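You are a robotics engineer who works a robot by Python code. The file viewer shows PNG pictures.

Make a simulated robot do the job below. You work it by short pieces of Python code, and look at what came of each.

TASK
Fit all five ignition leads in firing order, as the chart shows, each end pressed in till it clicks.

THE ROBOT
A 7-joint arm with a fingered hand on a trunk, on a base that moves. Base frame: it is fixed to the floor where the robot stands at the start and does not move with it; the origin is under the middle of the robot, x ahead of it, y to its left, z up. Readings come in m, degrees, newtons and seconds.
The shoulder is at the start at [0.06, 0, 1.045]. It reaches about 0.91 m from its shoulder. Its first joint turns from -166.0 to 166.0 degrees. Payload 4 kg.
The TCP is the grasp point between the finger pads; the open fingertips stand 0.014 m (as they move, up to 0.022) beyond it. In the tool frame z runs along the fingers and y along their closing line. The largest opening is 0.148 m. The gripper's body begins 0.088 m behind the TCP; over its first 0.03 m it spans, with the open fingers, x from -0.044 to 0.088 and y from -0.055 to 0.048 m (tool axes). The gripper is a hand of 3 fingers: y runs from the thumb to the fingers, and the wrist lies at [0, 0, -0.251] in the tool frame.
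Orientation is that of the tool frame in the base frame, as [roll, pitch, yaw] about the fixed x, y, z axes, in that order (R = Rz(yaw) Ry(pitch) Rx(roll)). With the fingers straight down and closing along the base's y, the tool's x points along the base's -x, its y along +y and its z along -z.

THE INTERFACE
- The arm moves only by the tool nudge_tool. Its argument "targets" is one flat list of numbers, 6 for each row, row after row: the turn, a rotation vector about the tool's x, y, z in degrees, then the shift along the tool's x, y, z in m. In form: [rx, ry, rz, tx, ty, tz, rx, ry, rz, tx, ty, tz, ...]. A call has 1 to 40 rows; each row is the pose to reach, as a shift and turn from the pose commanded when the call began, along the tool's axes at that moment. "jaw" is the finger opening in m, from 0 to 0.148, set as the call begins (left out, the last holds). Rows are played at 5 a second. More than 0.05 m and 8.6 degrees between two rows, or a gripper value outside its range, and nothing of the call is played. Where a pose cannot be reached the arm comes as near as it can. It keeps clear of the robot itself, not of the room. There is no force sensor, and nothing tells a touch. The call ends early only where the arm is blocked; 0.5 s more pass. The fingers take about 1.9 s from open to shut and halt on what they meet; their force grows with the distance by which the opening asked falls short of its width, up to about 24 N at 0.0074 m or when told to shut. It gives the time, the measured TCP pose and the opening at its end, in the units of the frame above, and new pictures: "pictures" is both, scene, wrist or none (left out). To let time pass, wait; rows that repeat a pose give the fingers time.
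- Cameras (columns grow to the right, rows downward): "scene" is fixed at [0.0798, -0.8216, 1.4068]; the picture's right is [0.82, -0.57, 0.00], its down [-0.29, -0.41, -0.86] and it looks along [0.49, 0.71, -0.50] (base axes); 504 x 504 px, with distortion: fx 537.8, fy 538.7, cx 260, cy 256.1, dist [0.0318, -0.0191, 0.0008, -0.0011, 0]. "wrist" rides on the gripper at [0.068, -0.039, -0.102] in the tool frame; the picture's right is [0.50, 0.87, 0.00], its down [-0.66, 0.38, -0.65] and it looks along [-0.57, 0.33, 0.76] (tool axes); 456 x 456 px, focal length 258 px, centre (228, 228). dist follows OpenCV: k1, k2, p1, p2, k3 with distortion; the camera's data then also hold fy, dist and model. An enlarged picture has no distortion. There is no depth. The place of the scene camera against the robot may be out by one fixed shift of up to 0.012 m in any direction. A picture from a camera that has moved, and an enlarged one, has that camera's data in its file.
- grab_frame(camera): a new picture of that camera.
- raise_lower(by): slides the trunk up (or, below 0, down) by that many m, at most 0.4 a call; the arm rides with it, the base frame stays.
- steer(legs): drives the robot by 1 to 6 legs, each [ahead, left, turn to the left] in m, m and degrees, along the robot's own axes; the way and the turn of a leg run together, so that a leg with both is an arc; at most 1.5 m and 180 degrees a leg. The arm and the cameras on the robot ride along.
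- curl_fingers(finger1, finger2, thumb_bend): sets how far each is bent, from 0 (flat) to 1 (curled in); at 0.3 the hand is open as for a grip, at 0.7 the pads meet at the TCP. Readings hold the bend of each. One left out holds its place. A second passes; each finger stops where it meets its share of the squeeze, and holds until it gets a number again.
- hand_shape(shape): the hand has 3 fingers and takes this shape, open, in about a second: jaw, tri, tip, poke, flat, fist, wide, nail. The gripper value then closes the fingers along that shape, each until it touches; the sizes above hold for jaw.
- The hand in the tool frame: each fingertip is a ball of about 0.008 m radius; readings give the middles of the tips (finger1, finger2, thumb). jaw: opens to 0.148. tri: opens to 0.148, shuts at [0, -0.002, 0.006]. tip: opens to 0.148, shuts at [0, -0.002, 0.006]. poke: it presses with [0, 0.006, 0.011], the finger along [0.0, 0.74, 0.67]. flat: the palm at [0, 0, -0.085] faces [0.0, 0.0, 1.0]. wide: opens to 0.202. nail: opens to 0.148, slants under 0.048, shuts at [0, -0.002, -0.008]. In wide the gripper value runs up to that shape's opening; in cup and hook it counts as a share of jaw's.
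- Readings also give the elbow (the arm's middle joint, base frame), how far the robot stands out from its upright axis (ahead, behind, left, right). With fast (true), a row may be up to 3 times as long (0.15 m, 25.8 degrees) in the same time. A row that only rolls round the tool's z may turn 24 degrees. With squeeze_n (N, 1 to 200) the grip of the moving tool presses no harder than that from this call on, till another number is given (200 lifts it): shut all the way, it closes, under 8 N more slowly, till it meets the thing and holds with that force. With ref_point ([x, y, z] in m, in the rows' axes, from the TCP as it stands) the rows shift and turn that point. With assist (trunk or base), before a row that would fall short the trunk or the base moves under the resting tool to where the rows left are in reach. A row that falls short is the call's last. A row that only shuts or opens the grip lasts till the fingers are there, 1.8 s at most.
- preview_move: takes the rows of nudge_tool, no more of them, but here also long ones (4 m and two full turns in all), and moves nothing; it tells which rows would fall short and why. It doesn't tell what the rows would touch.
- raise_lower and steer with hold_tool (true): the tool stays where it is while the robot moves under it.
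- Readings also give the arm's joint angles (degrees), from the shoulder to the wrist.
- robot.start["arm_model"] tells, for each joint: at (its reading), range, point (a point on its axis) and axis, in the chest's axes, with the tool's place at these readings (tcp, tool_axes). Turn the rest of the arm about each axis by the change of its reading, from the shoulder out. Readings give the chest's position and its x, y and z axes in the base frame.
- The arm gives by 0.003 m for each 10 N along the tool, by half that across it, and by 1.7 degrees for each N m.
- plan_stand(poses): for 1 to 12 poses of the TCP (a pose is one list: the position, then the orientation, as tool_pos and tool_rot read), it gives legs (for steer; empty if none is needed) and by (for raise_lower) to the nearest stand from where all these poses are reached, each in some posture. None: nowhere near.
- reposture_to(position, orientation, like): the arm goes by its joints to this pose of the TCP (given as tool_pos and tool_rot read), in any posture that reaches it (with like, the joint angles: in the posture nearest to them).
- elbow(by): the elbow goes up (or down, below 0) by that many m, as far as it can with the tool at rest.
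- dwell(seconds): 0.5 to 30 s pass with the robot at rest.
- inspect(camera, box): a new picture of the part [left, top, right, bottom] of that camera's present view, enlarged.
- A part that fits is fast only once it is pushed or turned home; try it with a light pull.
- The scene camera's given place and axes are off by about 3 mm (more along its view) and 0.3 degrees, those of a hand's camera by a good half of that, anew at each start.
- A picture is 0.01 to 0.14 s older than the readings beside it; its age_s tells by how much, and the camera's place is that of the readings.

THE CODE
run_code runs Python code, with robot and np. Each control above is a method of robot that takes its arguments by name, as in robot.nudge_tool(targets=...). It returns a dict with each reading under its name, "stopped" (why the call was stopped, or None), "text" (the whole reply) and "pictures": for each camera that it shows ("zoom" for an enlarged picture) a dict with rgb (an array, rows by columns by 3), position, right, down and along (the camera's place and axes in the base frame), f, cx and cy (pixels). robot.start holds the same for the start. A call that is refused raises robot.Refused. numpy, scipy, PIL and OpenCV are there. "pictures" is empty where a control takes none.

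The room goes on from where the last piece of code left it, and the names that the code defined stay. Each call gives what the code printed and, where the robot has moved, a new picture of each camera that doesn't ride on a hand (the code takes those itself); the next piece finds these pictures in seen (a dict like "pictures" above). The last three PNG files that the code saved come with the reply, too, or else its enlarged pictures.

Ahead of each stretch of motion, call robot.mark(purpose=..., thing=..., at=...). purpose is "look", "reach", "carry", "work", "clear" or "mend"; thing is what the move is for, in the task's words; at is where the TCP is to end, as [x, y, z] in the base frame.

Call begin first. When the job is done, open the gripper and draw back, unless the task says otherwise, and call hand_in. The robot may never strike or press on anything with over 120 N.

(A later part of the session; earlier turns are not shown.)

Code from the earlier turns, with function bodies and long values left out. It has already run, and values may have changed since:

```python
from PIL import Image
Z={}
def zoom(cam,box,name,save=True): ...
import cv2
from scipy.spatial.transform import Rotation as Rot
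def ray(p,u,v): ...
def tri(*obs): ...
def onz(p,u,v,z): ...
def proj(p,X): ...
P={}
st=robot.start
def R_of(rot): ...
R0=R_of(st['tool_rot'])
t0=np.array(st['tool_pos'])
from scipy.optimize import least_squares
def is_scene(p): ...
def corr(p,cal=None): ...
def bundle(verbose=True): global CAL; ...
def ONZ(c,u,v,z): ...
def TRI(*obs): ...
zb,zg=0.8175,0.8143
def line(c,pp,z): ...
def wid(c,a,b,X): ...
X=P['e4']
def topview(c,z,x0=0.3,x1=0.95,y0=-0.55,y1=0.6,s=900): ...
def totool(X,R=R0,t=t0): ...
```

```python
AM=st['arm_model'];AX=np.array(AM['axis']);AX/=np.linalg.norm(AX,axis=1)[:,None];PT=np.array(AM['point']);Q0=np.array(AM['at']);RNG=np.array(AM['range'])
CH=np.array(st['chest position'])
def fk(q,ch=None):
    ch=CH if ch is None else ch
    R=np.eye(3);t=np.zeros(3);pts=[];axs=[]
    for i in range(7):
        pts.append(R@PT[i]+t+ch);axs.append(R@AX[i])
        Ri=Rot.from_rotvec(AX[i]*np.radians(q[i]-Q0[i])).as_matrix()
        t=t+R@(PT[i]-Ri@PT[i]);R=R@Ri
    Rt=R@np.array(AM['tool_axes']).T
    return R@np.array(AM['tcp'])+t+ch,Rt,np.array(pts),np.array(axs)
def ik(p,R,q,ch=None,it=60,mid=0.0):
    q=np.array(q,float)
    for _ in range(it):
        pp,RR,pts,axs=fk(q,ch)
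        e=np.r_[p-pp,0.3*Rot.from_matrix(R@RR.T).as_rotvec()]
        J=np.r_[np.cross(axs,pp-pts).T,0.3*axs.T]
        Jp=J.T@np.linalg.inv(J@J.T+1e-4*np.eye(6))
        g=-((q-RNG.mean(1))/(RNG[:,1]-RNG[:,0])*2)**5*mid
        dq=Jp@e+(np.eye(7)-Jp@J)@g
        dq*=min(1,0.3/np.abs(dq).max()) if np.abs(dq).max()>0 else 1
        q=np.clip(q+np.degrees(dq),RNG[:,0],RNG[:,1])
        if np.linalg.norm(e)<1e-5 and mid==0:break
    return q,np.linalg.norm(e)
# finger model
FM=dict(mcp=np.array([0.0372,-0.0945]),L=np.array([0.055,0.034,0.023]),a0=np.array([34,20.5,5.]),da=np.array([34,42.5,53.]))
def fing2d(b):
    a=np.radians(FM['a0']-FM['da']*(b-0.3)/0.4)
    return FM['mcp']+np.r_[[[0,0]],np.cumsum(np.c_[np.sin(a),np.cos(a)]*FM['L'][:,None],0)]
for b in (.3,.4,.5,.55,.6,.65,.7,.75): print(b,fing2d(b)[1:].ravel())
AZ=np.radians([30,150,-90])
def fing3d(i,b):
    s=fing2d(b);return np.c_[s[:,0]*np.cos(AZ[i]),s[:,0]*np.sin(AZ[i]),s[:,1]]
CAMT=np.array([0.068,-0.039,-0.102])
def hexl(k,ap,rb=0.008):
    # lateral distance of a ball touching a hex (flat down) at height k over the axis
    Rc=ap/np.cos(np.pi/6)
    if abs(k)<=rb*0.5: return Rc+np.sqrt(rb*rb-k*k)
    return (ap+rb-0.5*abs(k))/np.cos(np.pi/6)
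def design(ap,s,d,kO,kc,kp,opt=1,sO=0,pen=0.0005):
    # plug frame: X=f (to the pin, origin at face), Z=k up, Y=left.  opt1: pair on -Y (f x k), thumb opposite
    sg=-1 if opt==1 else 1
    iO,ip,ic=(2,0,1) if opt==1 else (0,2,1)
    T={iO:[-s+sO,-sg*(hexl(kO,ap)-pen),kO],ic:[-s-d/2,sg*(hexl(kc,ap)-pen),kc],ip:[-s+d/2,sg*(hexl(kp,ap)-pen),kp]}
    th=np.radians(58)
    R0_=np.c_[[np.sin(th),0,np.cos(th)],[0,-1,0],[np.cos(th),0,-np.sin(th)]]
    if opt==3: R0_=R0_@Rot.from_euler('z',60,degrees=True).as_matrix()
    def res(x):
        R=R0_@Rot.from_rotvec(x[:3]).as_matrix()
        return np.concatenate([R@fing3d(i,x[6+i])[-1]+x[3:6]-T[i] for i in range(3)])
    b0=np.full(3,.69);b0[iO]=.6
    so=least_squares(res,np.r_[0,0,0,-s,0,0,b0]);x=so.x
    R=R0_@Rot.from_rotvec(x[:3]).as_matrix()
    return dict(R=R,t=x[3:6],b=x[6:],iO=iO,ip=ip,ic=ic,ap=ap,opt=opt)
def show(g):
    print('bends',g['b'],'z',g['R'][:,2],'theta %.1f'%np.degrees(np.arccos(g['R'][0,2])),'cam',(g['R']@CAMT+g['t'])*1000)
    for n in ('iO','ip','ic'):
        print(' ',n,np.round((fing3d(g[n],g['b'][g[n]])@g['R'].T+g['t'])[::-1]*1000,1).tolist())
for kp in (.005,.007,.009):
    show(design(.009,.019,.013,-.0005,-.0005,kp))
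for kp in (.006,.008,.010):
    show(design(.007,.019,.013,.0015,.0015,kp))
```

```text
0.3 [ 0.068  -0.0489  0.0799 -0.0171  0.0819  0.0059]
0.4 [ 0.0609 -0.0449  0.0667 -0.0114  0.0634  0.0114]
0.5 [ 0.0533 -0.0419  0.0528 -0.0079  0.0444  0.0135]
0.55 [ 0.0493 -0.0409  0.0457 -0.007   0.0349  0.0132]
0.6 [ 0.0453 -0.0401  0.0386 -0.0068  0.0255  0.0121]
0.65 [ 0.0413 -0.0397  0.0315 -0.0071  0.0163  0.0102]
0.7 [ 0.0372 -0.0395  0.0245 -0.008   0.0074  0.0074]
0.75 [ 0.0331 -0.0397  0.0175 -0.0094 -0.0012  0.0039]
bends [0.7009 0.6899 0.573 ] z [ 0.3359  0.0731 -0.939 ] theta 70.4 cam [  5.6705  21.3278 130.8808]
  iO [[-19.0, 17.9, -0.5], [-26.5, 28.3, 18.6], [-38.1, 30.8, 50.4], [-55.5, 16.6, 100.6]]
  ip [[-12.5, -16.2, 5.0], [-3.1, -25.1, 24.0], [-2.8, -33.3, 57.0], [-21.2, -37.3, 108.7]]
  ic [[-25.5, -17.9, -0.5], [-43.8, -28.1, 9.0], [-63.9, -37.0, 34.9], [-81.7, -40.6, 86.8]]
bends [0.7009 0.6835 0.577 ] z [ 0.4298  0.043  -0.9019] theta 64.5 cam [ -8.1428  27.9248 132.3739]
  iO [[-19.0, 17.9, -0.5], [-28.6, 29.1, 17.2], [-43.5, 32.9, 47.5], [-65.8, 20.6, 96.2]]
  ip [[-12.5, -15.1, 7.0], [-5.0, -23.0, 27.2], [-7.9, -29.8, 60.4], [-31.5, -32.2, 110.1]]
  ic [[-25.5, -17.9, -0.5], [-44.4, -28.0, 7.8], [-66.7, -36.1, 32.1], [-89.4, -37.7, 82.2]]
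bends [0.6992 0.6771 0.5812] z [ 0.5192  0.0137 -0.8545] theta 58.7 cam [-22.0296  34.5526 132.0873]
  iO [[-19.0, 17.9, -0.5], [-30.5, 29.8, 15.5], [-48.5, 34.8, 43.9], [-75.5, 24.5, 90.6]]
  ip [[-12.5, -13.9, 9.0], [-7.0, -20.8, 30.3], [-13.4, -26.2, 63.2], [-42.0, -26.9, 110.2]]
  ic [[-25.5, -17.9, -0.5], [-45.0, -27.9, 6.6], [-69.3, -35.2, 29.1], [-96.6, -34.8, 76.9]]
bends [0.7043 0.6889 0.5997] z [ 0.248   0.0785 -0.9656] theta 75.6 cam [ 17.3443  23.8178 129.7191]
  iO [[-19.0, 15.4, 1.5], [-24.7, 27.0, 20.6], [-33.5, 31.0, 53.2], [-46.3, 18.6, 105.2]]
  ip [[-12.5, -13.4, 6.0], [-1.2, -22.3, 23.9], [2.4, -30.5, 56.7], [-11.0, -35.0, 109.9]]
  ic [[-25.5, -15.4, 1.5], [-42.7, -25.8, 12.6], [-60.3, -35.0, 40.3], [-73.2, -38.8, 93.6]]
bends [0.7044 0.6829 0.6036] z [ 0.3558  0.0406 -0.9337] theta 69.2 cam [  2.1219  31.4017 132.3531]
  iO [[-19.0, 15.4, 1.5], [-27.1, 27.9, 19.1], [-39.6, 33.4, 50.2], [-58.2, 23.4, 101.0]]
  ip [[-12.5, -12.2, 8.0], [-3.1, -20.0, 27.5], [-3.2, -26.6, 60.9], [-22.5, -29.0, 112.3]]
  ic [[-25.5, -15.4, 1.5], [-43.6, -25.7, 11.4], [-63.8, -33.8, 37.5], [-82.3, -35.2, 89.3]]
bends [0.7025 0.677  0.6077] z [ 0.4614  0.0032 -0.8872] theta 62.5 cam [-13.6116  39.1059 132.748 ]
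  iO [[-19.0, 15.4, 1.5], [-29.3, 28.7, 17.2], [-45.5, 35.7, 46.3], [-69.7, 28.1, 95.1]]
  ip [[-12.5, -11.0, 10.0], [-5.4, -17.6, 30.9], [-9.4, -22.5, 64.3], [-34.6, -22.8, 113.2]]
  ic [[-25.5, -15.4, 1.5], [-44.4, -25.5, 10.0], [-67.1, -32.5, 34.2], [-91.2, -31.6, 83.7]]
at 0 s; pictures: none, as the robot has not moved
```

```python
from scipy.spatial.transform import Slerp
GB={o:design(.009,.0195,.011,-.0007,-.0007,.009,o) for o in (1,3)}
GG={o:design(.007,.019,.0115,.0013,.0013,.009,o) for o in (1,3)}
for g in (GB[1],GB[3],GG[1]): show(g)
def flatframe(yaw,pitch=0):
    return Rot.from_euler('ZY',[yaw,pitch],degrees=True).as_matrix()
def sockframe(head):
    X=np.array([0,0,-1.]);Zk=-np.array([np.cos(np.radians(head)),np.sin(np.radians(head)),0]);return np.c_[X,np.cross(Zk,X),Zk]
def toolpose(face,Rp,g): return face+Rp@g['t'],Rp@g['R']
PL={'Db':(ONZ('s_Db',105,172,zb),93),'Ab':(ONZ('w_Ab',143,205,zb),-78),'Bb':(ONZ('s_R',371,170,zb),-76),'Cb':(ONZ('s_BC',237,185,zb),102),
 'Dg':(ONZ('w_ends',197,350,zg),-82),'Ag':(ONZ('s_Ag',97,192,zg),100),'Bg':(ONZ('s_BC',104,241,zg),105),'Cg':(ONZ('s_R',275,291,zg),-73),
 'UL':(ONZ('w_ends',369,261,zg),101),'UR':(ONZ('s_R',173,431,zg),-79)}
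def track(q,pa,Ra,pb,Rb,n=15,ch=None,mid=0.3):
    sl=Slerp([0,1],Rot.from_matrix([Ra,Rb]));worst=0
    for s in np.linspace(0,1,n)[1:]:
        q,e=ik(pa+(pb-pa)*s,sl(s).as_matrix(),q,ch,it=8,mid=mid);q,e=ik(pa+(pb-pa)*s,sl(s).as_matrix(),q,ch,it=10);worst=max(worst,e)
    return q,worst
for n,(face,yaw) in PL.items():
    for o in (1,3):
        g=(GB if n[1]=='b' else GG)[o]
        p,R=toolpose(face,flatframe(yaw),g)
        q,e=track(Q0,t0,R0,p,R)
        p2,R2=toolpose(P['e3'] if n[1]=='b' else P['dc'],sockframe(10),g)
        q2,e2=track(q,p,R,p2,R2)
        print(n,o,face,np.round(q),round(e,4),'->',np.round(q2),round(e2,4))
```

```text
bends [0.7039 0.6816 0.5793] z [ 0.5829  0.0269 -0.8121] theta 54.3 cam [-32.9448  33.4173 131.3885]
  iO [[-19.5, 17.9, -0.7], [-32.4, 29.4, 14.5], [-52.6, 33.9, 41.4], [-83.0, 22.7, 85.9]]
  ip [[-14.0, -13.9, 9.0], [-9.8, -20.9, 30.5], [-18.3, -26.6, 62.9], [-50.1, -28.2, 107.8]]
  ic [[-25.0, -17.9, -0.7], [-44.8, -28.3, 4.6], [-70.8, -36.3, 25.0], [-101.9, -36.9, 70.4]]
bends [0.5793 0.6816 0.7039] z [ 0.5829 -0.0269 -0.8121] theta 54.3 cam [-33.174  -33.7732 131.2358]
  iO [[-19.5, -17.9, -0.7], [-32.4, -29.4, 14.5], [-52.6, -33.9, 41.4], [-83.0, -22.7, 85.9]]
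  ip [[-14.0, 13.9, 9.0], [-9.8, 20.9, 30.5], [-18.3, 26.6, 62.9], [-50.1, 28.2, 107.8]]
  ic [[-25.0, 17.9, -0.7], [-44.8, 28.3, 4.6], [-70.8, 36.3, 25.0], [-101.9, 36.9, 70.4]]
bends [0.7079 0.6834 0.6037] z [ 0.4541  0.0316 -0.8904] theta 63.0 cam [-12.5619  34.4155 133.2963]
  iO [[-19.0, 15.5, 1.3], [-29.2, 28.0, 17.6], [-45.2, 33.9, 47.1], [-68.9, 24.4, 95.8]]
  ip [[-13.3, -11.6, 9.0], [-5.7, -18.8, 29.5], [-9.1, -24.9, 62.8], [-33.5, -26.9, 112.0]]
  ic [[-24.8, -15.5, 1.3], [-43.6, -25.9, 9.3], [-66.3, -34.0, 33.3], [-90.3, -35.0, 82.8]]
Db 1 [0.532  0.4731 0.8175] [-31.  57.   1.  69.  46.  46. -10.] 0.0 -> [-13.  32. -11. 112. -21. -20. -77.] 0.0
Db 3 [0.532  0.4731 0.8175] [-33.  52.   0.  80.  51.  39.  60.] 0.0 -> [ 13.  33.  15. 111. -17. -17. -19.] 0.0
Ab 1 [ 0.4684 -0.2612  0.8175] [  25.   32.   11.  125.  -87.   36. -138.] 0.0 -> [  45.   57.   68.  112. -132.   38.   -5.] 0.0
Ab 3 [ 0.4684 -0.2612  0.8175] [-12.  38. -30. 118. -47.  21. -91.] 0.0 -> [ 30.  38.  37. 111.  15. -16. -60.] 0.0
Bb 1 [ 0.6554 -0.4775  0.8175] [  50.   74.   50.   53.  -89.   59. -172.] 0.125 -> [  46.   59.   70.  112. -132.   40.   -7.] 0.0864
Bb 3 [ 0.6554 -0.4775  0.8175] [  35.   75.   21.   36.  -57.   56. -131.] 0.0 -> [ 17.  34.  20. 111. -11. -16. -27.] 0.0
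Cb 1 [0.4968 0.1246 0.8175] [ -2.  44.  -9.  97.  46.  62. -56.] 0.0 -> [ -4.  32.  -0. 112. -11. -18. -91.] 0.0
Cb 3 [0.4968 0.1246 0.8175] [ -3.  41. -11. 106.  51.  58.  13.] 0.0 -> [ 29.  38.  35. 111.  11. -16. -55.] 0.0
Dg 1 [ 0.5896 -0.1594  0.8143] [  34.   52.   45.   96.  -75.   63. -150.] 0.0 -> [ 51.  48.  37.  95. -64. -15. -74.] 0.0
Dg 3 [ 0.5896 -0.1594  0.8143] [  -2.   47.   -7.   87.  -31.   47. -102.] 0.0 -> [ 66.  62.  61.  89.   1.   3. -83.] 0.0
Ag 1 [0.3596 0.3644 0.8143] [-28.  33.   8. 116.  46.  30. -24.] 0.0 -> [ 57.  51.  45.  95. -57. -10. -86.] 0.0
Ag 3 [0.3596 0.3644 0.8143] [-24.  30.  15. 123.  50.  21.  47.] 0.0 -> [ 67.  64.  64.  89. -36.   4. -48.] 0.0
Bg 1 [0.4425 0.1205 0.8143] [-10.  36. -14. 111.  43.  53. -57.] 0.0 -> [  60.   54.   51.   95.  -44.   -7. -103.] 0.0
Bg 3 [0.4425 0.1205 0.8143] [ -8.  32. -12. 118.  47.  48.  12.] 0.0 -> [ 65.  62.  60.  89.  16.   3. -97.] 0.0
Cg 1 [ 0.6056 -0.4897  0.8143] [  62.   76.   63.   59.  -89.   63. -172.] 0.1763 -> [ 52.  48.  37.  95. -64. -15. -74.] 0.1566
Cg 3 [ 0.6056 -0.4897  0.8143] [  48.   70.   36.   48.  -63.   58. -137.] 0.0 -> [ 66.  63.  62.  89. -20.   4. -63.] 0.0
UL 1 [ 0.483  -0.1079  0.8143] [ 16.  47. -16.  89.  33.  69. -66.] 0.0 -> [  60.   54.   51.   95.  -44.   -7. -103.] 0.0
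UL 3 [ 0.483  -0.1079  0.8143] [ 12.  45. -24.  96.  41.  68.  -1.] 0.0 -> [  65.   61.   59.   89.   28.    4. -108.] 0.0
UR 1 [ 0.5517 -0.5057  0.8143] [  69.   72.   61.   69.  -89.   63. -172.] 0.1327 -> [ 52.  48.  37.  95. -64. -15. -74.] 0.1154
UR 3 [ 0.5517 -0.5057  0.8143] [  52.   64.   32.   60.  -61.   54. -130.] 0.0 -> [ 66.  63.  62.  89. -20.   4. -63.] 0.0
at 0 s; pictures: none, as the robot has not moved
```

```python
from scipy.interpolate import CubicSpline, PchipInterpolator
from scipy.spatial.transform import RotationSpline
class S: pass
S.p=t0.copy();S.R=R0.copy();S.last=st;LOG=[]
def meas(r=None):
    r=r or S.last;return np.array(r['tool_pos']),R_of(r['tool_rot'])
def mkpath(wps,v=0.04,w=7.0,ease=True,p0=None,R0_=None,nmin=1):
    ps=np.array([S.p if p0 is None else p0]+[x[0] for x in wps]);Rs=Rot.from_matrix([S.R if R0_ is None else R0_]+[x[1] for x in wps])
    seg=[max(np.linalg.norm(ps[i+1]-ps[i])/v,np.degrees((Rs[i+1]*Rs[i].inv()).magnitude())/w,1e-3) for i in range(len(ps)-1)]
    u=np.r_[0,np.cumsum(seg)];uu=np.linspace(0,u[-1],600)
    pp=PchipInterpolator(u,ps)(uu);RR=Slerp(u,Rs)(uu)
    ds=np.maximum(np.linalg.norm(np.diff(pp,axis=0),axis=1)/v,np.degrees((RR[1:]*RR[:-1].inv()).magnitude())/w)
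    s=np.r_[0,np.cumsum(ds+1e-9)];L=s[-1]
    n=max(nmin,int(np.ceil(L+(1.7 if ease and L>1.5 else 0)-1e-6)))
    wts=np.ones(n)
    if ease and L>1.5 and n>=4: wts[0]=.5;wts[-1]=.3;wts[-2]=.7
    elif ease and n==3: wts[-1]=.6
    ss=np.cumsum(wts)/wts.sum()*L;ui=np.clip(np.interp(ss,s,uu),0,u[-1])
    return list(zip(PchipInterpolator(u,ps)(ui),Slerp(u,Rs)(ui).as_matrix()))
def rows(path):
    out=[]
    for p,R in path: out+=list(Rot.from_matrix(S.R.T@R).as_rotvec(degrees=True))+list(S.R.T@(p-S.p))
    return [float(x) for x in out]
def report(r):
    p,R=meas(r)
    print('t',r['t'],'stopped',r['stopped'],'tcp',p,'err mm',np.round((p-S.p)*1000,1),'rot err',np.round(Rot.from_matrix(R@S.R.T).as_rotvec(degrees=True),2),'q',r['joint angles'],'bend',r['bend'],'chest z',r['chest position'][2])
def play(path,**kw):
    r=robot.nudge_tool(targets=rows(path),**kw)
    S.last=r;S.p,S.R=np.array(path[-1][0]),np.array(path[-1][1]);report(r);LOG.append((S.p.copy(),S.R.copy(),r['tool_pos'],r['tool_rot']))
    if r['stopped']: print(r['text'])
    return r
def prev(path):
    r=robot.preview_move(targets=rows(path));print(len(path),'rows:',r['text'])
def curl(**kw):
    r=robot.curl_fingers(**kw);S.last=r;report(r);print('tips',r['fingertips'],'opening',r['opening']);return r
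def mark(purpose,thing,at): robot.mark(purpose=purpose,thing=thing,at=[float(x) for x in at])
POSE={}
def shot(name,cam='wrist',box=None,up=2,save=True):
    if box is None:
        r=robot.grab_frame(camera=cam);p=r['pictures'][cam]
    else:
        r=robot.inspect(camera=cam,box=[int(round(b)) for b in box]);p=r['pictures']['zoom']
    Z[name]=p;POSE[name]=meas()
    if save:
        im=Image.fromarray(p['rgb'])
        if up!=1: im=im.resize((im.width*up,im.height*up),Image.LANCZOS)
        im.save(name+'.png')
    return p
UP=np.array([0,0,1.])
print(ONZ('s_Db',84,158,zb),ONZ('s_Db',105,172,zb),ONZ('s_Db',150,200,zb),ONZ('s_Db',162,208,zb))
face,yaw=PL['Db']
pg,Rg=toolpose(face,flatframe(yaw),GB[1])
path=mkpath([(pg+0.055*UP,Rg)])
prev(path);print(pg)
```

```text
[0.5303 0.4932 0.8175] [0.532  0.4731 0.8175] [0.5364 0.4334 0.8175] [0.5373 0.4225 0.8175]
22 rows: every row is in reach
fingertips at the last pose, as now bent (base frame): [[0.57, 0.519, 0.922], [0.595, 0.406, 0.84], [0.461, 0.441, 0.874]]
[0.5448 0.4505 0.8288]
at 0 s; pictures: scene
```

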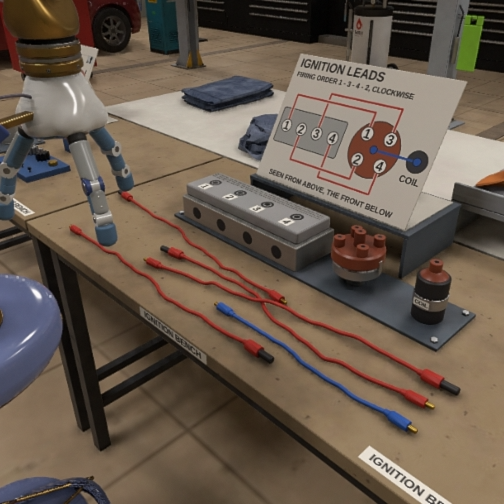

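```python
PL['Db']=(face,96)
pg,Rg=toolpose(face,flatframe(96),GB[1])
mark('reach','spark-plug end of lead 1',pg)
Rm=Slerp([0,1],Rot.from_matrix([R0,Rg]))(0.8).as_matrix()
path=mkpath([(np.array([0.49,0.33,0.98]),Rm),(pg+0.055*UP,Rg)],v=0.045,w=7.5)
r=play(path,jaw=0.056)
print(r['fingertips'],r['opening'])
r=curl(finger1=0.704,finger2=0.682)
shot('a1')
```

```text
t 4.7 stopped None tcp [0.5415 0.4536 0.8835] err mm [-4.4  2.4 -0.3] rot err [0.05 0.17 0.03] q [-27.4, 53.8, 7.5, 66.3, 35.3, 51.3, -3.6] bend [0.55, 0.55, 0.55] chest z 1.0448
[[0.0306, 0.0187, 0.0063], [-0.0306, 0.0179, 0.0065], [-0.0003, -0.0355, 0.006]] 0.055
t 5.7 stopped None tcp [0.5418 0.4535 0.8835] err mm [-4.1  2.3 -0.3] rot err [0.07 0.09 0.07] q [-27.4, 53.7, 7.5, 66.4, 35.3, 51.2, -3.6] bend [0.67, 0.67, 0.55] chest z 1.0448
tips [[0.0108, 0.0064, 0.0071], [-0.0107, 0.0055, 0.0059], [-0.0003, -0.0355, 0.006]] opening 0.0283
at 6 s; pictures: scene, a1.png
```

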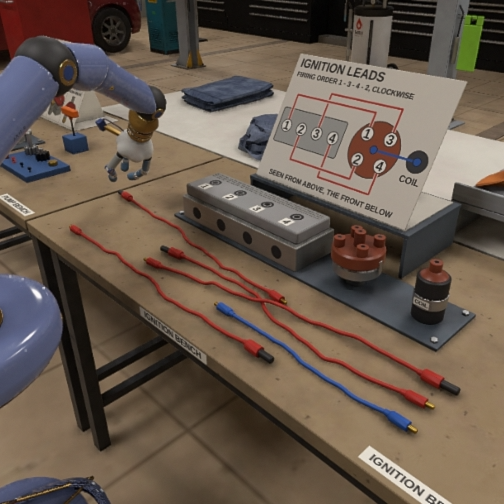

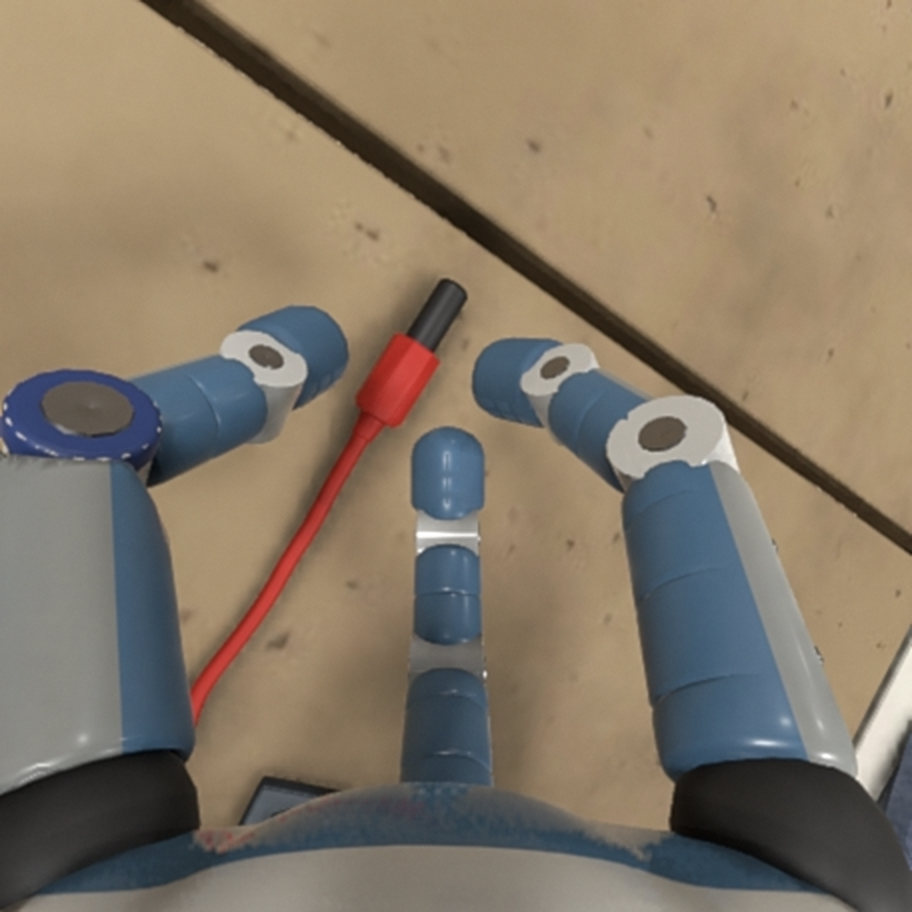

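```python
r=robot.grab_frame(camera='wrist');print(r['text'])
shot('a1z',box=[150,125,302,277])
shot('a1s',cam='scene',box=[90,125,174,209])
```

```text
taken
at 6 s; pictures: a1z.png, a1s.png
```

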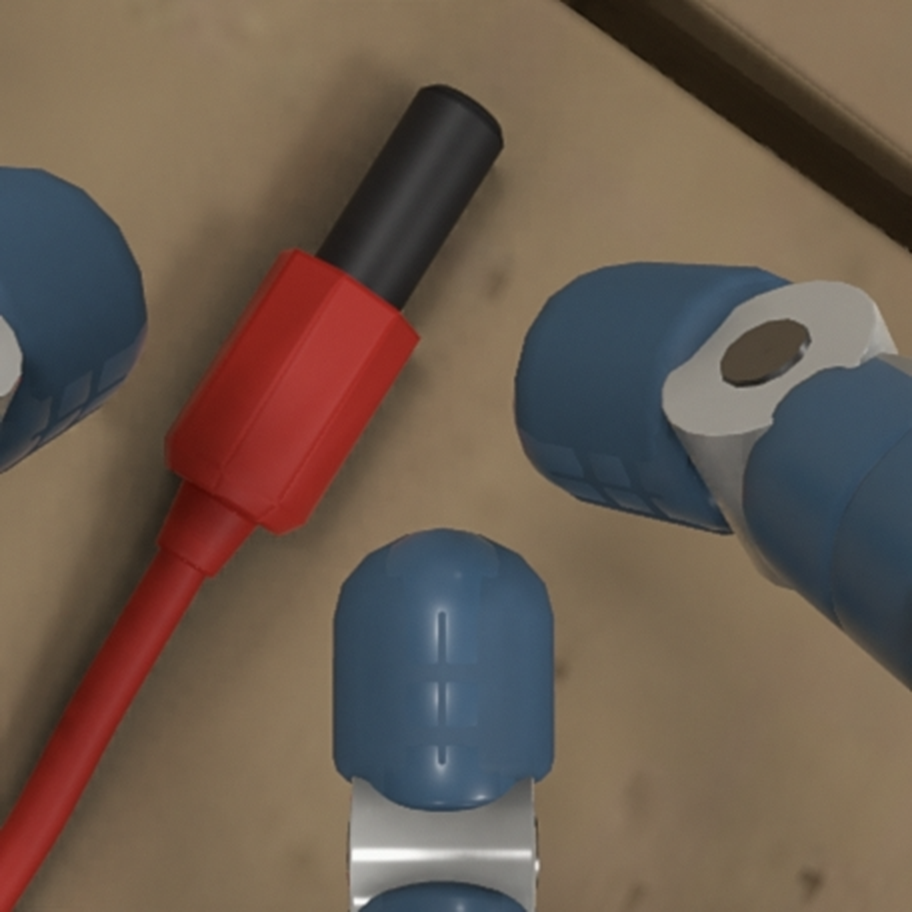

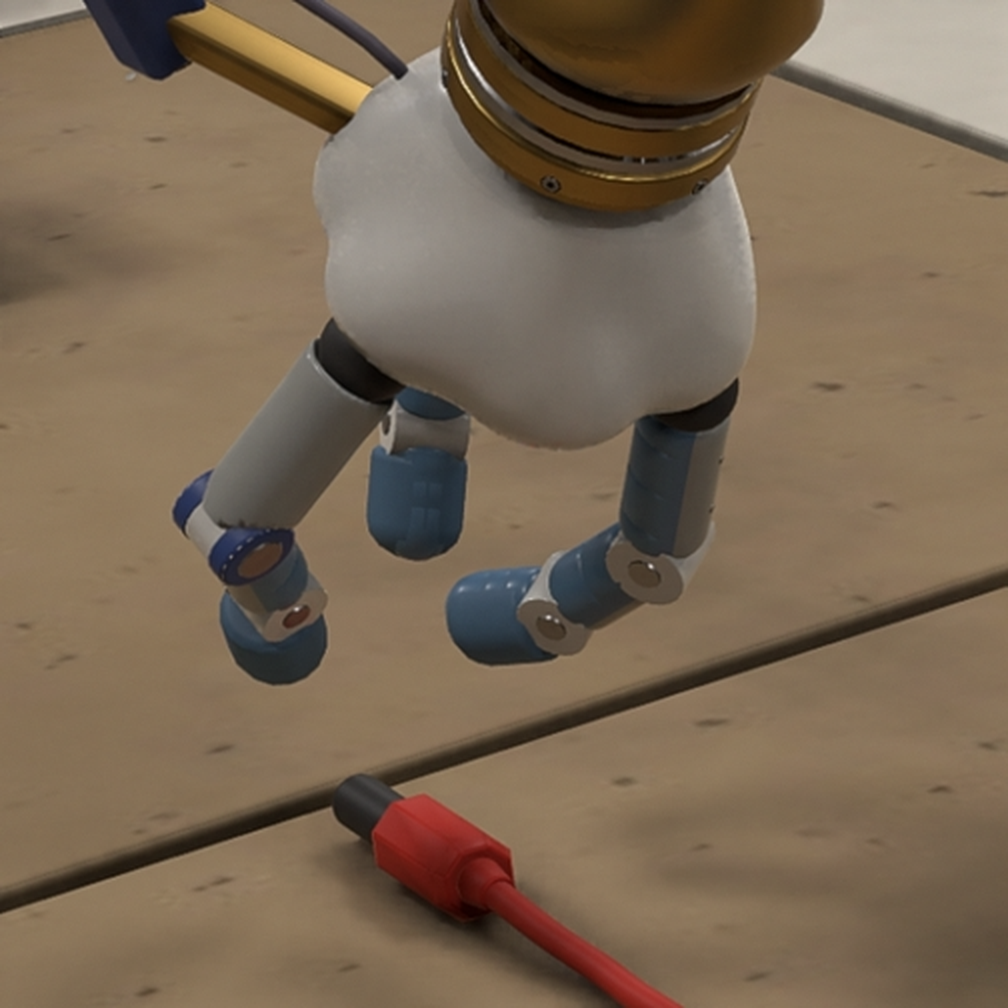

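```python
def draw_balls(name,tips,pose=None,up=2,extra=None,out=None):
    q=corr(name);p,R=pose or POSE[name]
    im=cv2.resize(Z[name]['rgb'],None,fx=up,fy=up,interpolation=cv2.INTER_CUBIC).copy()
    for f in tips:
        X=p+R@np.array(f);uv=(proj(q,X)+0.5)*up-0.5;rad=q['f']*0.008/((X-q['position'])@q['along'])*up
        cv2.circle(im,tuple(int(round(x)) for x in uv),int(rad),(255,255,0),1,cv2.LINE_AA)
    Image.fromarray(im).save((out or name+'_o')+'.png')
draw_balls('a1z',S.last['fingertips']);draw_balls('a1s',S.last['fingertips'])
p,R=meas();print(R.T@(Z['a1']['position']-p),R0.T@(Z['w0']['position']-t0))
print(R.T@np.c_[Z['a1']['right'],Z['a1']['down'],Z['a1']['along']],R0.T@np.c_[Z['w0']['right'],Z['w0']['down'],Z['w0']['along']])
print(S.last['text'])
```

```text
[ 0.067  -0.0396 -0.103 ] [ 0.0682 -0.0398 -0.1019]
[[ 0.4998 -0.6554 -0.5662]
 [ 0.866   0.3788  0.3262]
 [ 0.0008 -0.6535  0.757 ]] [[ 0.5018 -0.6539 -0.5662]
 [ 0.8649  0.3789  0.329 ]
 [-0.0006 -0.6549  0.7557]]
t: 5.7
tool_pos: [0.5418, 0.4535, 0.8835]
tool_rot: [176.1, -35.6, 105.5]
opening: 0.0283
shape: fingers
bend: [0.67, 0.67, 0.55]
fingertips: [[0.0108, 0.0064, 0.0071], [-0.0107, 0.0055, 0.0059], [-0.0003, -0.0355, 0.006]]
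joint angles: [-27.4, 53.7, 7.5, 66.4, 35.3, 51.2, -3.6]
elbow: [0.3184, 0.1428, 1.215]
trunk travel left (down, up): [-0.48, 0.11]
robot x, y, heading: [0.0009, 0.0009, 0.0]
stands out: [0.614, 0.285, 0.482, 0.261]
chest position: [0.0, 0.0006, 1.0448]
chest axes: [[1.0, 0.0, -0.0001], [0.0, 1.0, -0.0002], [0.0001, 0.0002, 1.0]]
at 6 s; pictures: a1z_o.png, a1s_o.png
```

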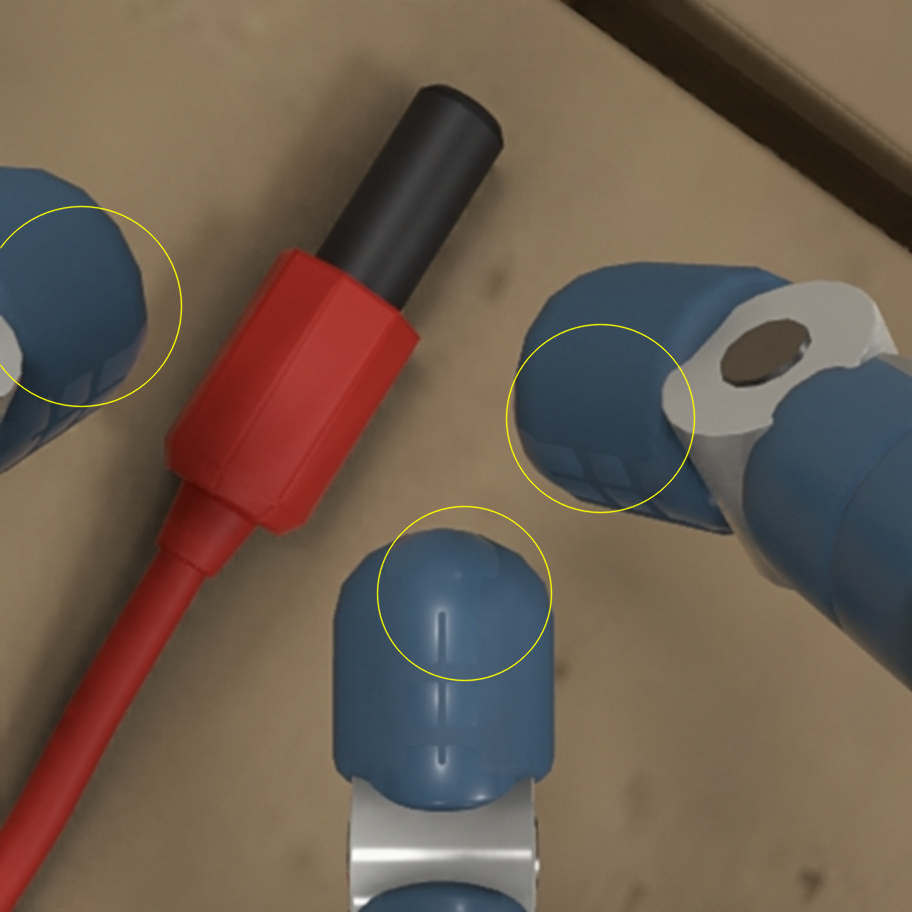

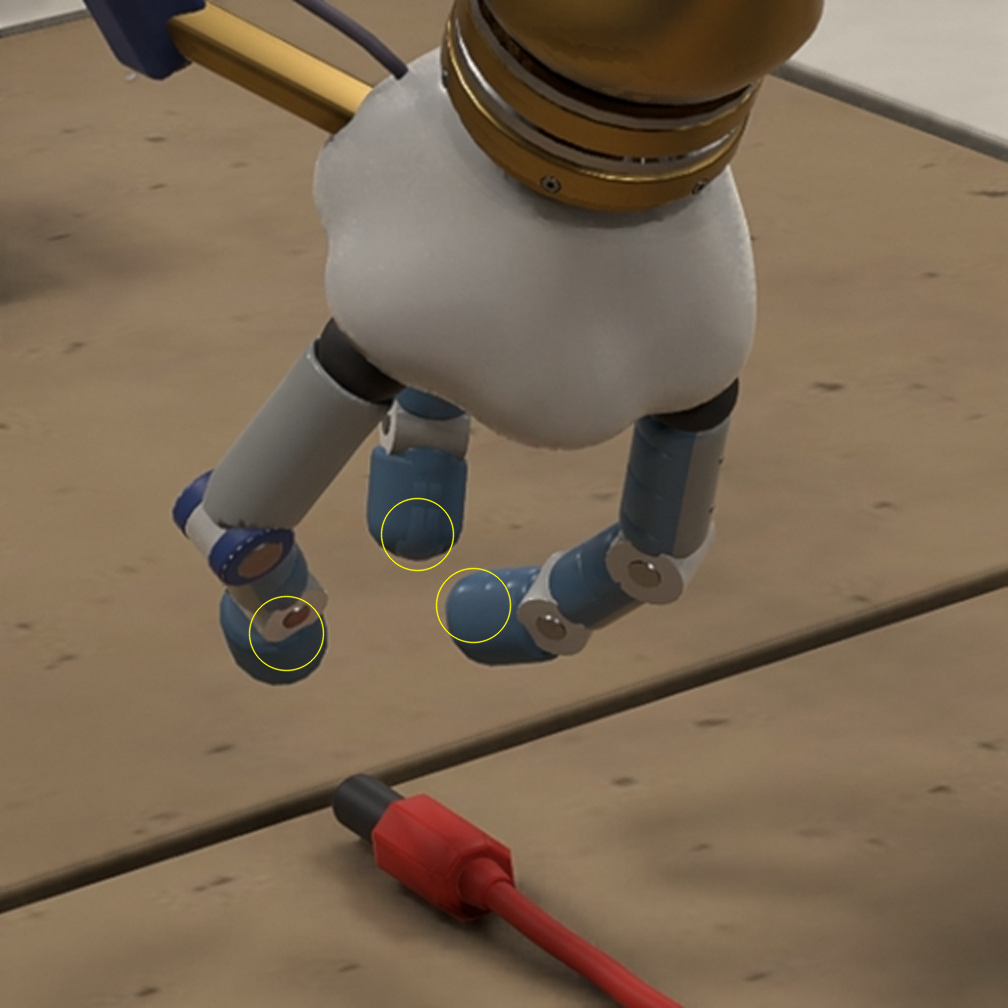

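```python
r=robot.preview_move(targets=[0,0,0,0,0,0]);print(r)
p,R=meas();print([p+R@np.array(f) for f in S.last['fingertips']])
r=robot.grab_frame(camera='wrist');print({k:v for k,v in r.items() if k!='pictures'});print({k:v for k,v in r['pictures']['wrist'].items() if k!='rgb'});print({k:v for k,v in Z['a1'].items() if k!='rgb'})
def H(u,v,up=2): return ((u+.5)/up-.5,(v+.5)/up-.5)
print('tip',TRI(('a1z',*H(464,110)),('a1s',*H(358,802))))
print('relief',TRI(('a1z',*H(187,556)),('a1s',*H(503,897))))
def inplane(name,u,v,i,off):
    c,d=ray(corr(name),u,v);p,R=POSE[name];c=R.T@(c-p);d=R.T@d
    n=np.array([-np.sin(AZ[i]),np.cos(AZ[i]),0]);s=(off*np.sign(n@c)-n@c)/(n@d);X=c+s*d
    return np.array([X@np.array([np.cos(AZ[i]),np.sin(AZ[i]),0]),X[2]])
print('f1 DIP',inplane('a1z',*H(765,352),0,.0095),'PIP',inplane('a1',*H(662,433),0,.011))
print('th DIP',inplane('a1',*H(265,356),2,.0095),'PIP',inplane('a1',*H(88,408),2,.011))
print('f2 DIP',inplane('a1s',*H(550,626),1,.0095),'PIP',inplane('a1s',*H(645,573),1,.011))
POSE['w0']=(t0,R0)
print('f1 open DIP',inplane('w0',*H(820,270),0,.0095),'PIP',inplane('w0',*H(856,405),0,.011))
print('th open DIP',inplane('w0',*H(58,269),2,.0095),'PIP',inplane('w0',*H(15,408),2,.011))
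```

```text
{'stopped': None, 'text': 'every row is in reach\nfingertips at the last pose, as now bent (base frame): [[0.546, 0.467, 0.885], [0.551, 0.449, 0.873], [0.508, 0.448, 0.877]]', 'every row is in reach': '', 'fingertips at the last pose, as now bent (base frame)': [[0.546, 0.467, 0.885], [0.551, 0.449, 0.873], [0.508, 0.448, 0.877]], 'pictures': {}}
[array([0.545 , 0.4675, 0.8844]), array([0.5489, 0.4498, 0.8728]), array([0.5068, 0.4486, 0.8765])]
{'stopped': None, 'text': 'taken', 'taken': ''}
{'position': array([0.498 , 0.4374, 1.0039]), 'right': array([0.7331, 0.5899, 0.3382]), 'down': array([ 0.5692, -0.8046,  0.1695]), 'along': array([ 0.3722,  0.0683, -0.9257]), 'f': 257.7, 'cx': 228.0, 'cy': 228.0, 'age_s': 0.107}
{'position': array([0.498 , 0.4374, 1.0039]), 'right': array([0.7331, 0.5899, 0.3382]), 'down': array([ 0.5692, -0.8046,  0.1695]), 'along': array([ 0.3722,  0.0683, -0.9257]), 'f': 257.7, 'cx': 228.0, 'cy': 228.0, 'age_s': 0.107}
tip (array([0.5349, 0.5035, 0.8109]), array([0.001, 0.001]))
relief (array([0.5412, 0.4369, 0.8104]), array([0.0012, 0.0012]))
f1 DIP [ 0.029  -0.0097] PIP [ 0.042  -0.0416]
th DIP [ 0.046  -0.0198] PIP [ 0.0613 -0.0487]
f2 DIP [ 0.0301 -0.0109] PIP [ 0.0448 -0.0428]
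f1 open DIP [ 0.0771 -0.0152] PIP [ 0.0653 -0.0482]
th open DIP [ 0.0796 -0.0186] PIP [ 0.0676 -0.0507]
at 6 s; pictures: scene
```

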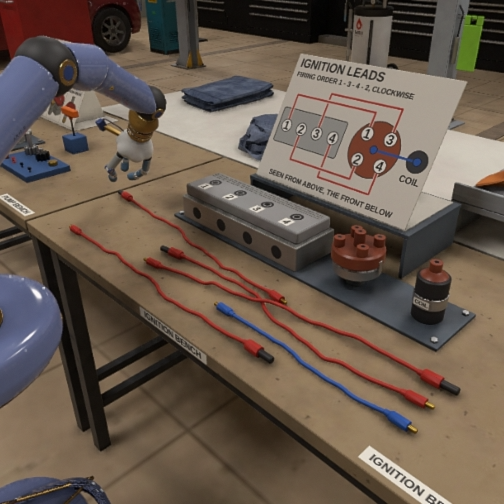

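```python
mark('reach','spark-plug end of lead 1',pg)
r=curl(finger1=0.715,finger2=0.69)
print(r['text'])
shot('a2z',box=[150,125,302,277])
print(robot.preview_move(targets=[0,0,0,0,0,0])['text'])
```

```text
t 6.6 stopped None tcp [0.5418 0.4535 0.8835] err mm [-4.1  2.3 -0.3] rot err [0.07 0.09 0.07] q [-27.4, 53.7, 7.5, 66.4, 35.3, 51.2, -3.6] bend [0.71, 0.68, 0.55] chest z 1.0448
tips [[0.0065, 0.0027, 0.0053], [-0.0085, 0.0049, 0.006], [-0.0003, -0.0355, 0.006]] opening 0.0244
t: 6.6
tool_pos: [0.5418, 0.4535, 0.8835]
tool_rot: [176.1, -35.6, 105.5]
opening: 0.0244
shape: fingers
bend: [0.71, 0.68, 0.55]
fingertips: [[0.0065, 0.0027, 0.0053], [-0.0085, 0.0049, 0.006], [-0.0003, -0.0355, 0.006]]
joint angles: [-27.4, 53.7, 7.5, 66.4, 35.3, 51.2, -3.6]
elbow: [0.3184, 0.1428, 1.215]
trunk travel left (down, up): [-0.48, 0.11]
robot x, y, heading: [0.0009, 0.0009, 0.0]
stands out: [0.614, 0.285, 0.478, 0.261]
chest position: [0.0, 0.0006, 1.0448]
chest axes: [[1.0, 0.0, -0.0001], [0.0, 1.0, -0.0002], [0.0001, 0.0002, 1.0]]
every row is in reach
fingertips at the last pose, as now bent (base frame): [[0.545, 0.461, 0.883], [0.55, 0.45, 0.874], [0.508, 0.448, 0.877]]
at 7 s; pictures: scene, a2z.png
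```

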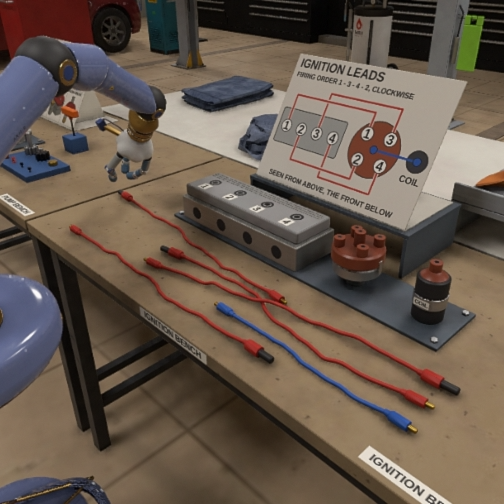

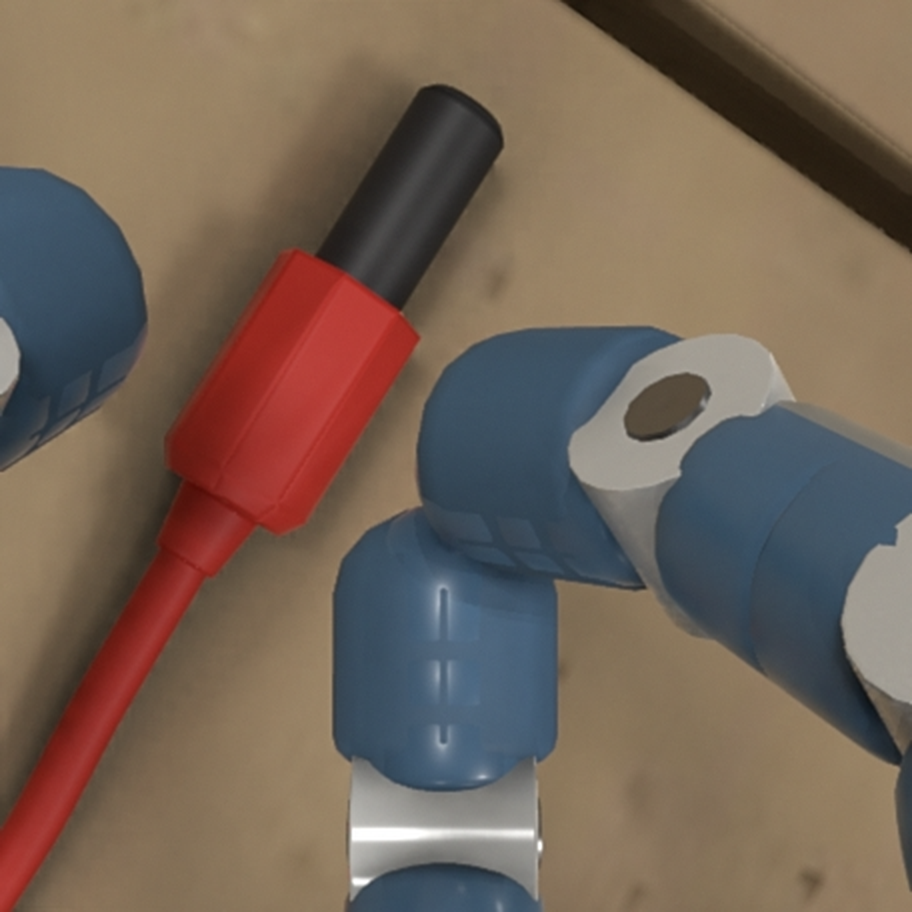

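```python
shot('a2',save=False);shot('a2s',cam='scene',box=[90,125,174,209],save=False)
shot('a2th',box=[0,150,152,302]);shot('a2f1',box=[230,140,382,292])
im=cv2.resize(Z['a2s']['rgb'],None,fx=2,fy=2,interpolation=cv2.INTER_CUBIC).copy()
for i,(u,v) in enumerate([(210,266),(368,231),(534,146),(712,205),(280,640),(889,100),(831,213)]):
    X=ONZ('a1',*H(u,v),0.802);uv=proj(corr('a2s'),X)*2;print(i,X,uv)
    cv2.circle(im,tuple(int(x) for x in uv),14,(255,255,0),1);cv2.putText(im,str(i),(int(uv[0])+14,int(uv[1])),0,.5,(255,255,0))
Image.fromarray(im).save('a2s_o.png')
```

```text
0 [0.4646 0.4532 0.802 ] [137.8024 992.1314]
1 [0.4973 0.4995 0.802 ] [204.7726 883.4939]
2 [0.5268 0.5715 0.802 ] [212.7969 749.113 ]
3 [0.6082 0.6199 0.802 ] [459.5483 610.1294]
4 [0.5646 0.3518 0.802 ] [ 766.4399 1045.5306]
5 [0.6564 0.7373 0.802 ] [455.5269 431.6374]
6 [0.6674 0.6722 0.802 ] [597.3477 496.9753]
at 7 s; pictures: a2th.png, a2f1.png, a2s_o.png
```

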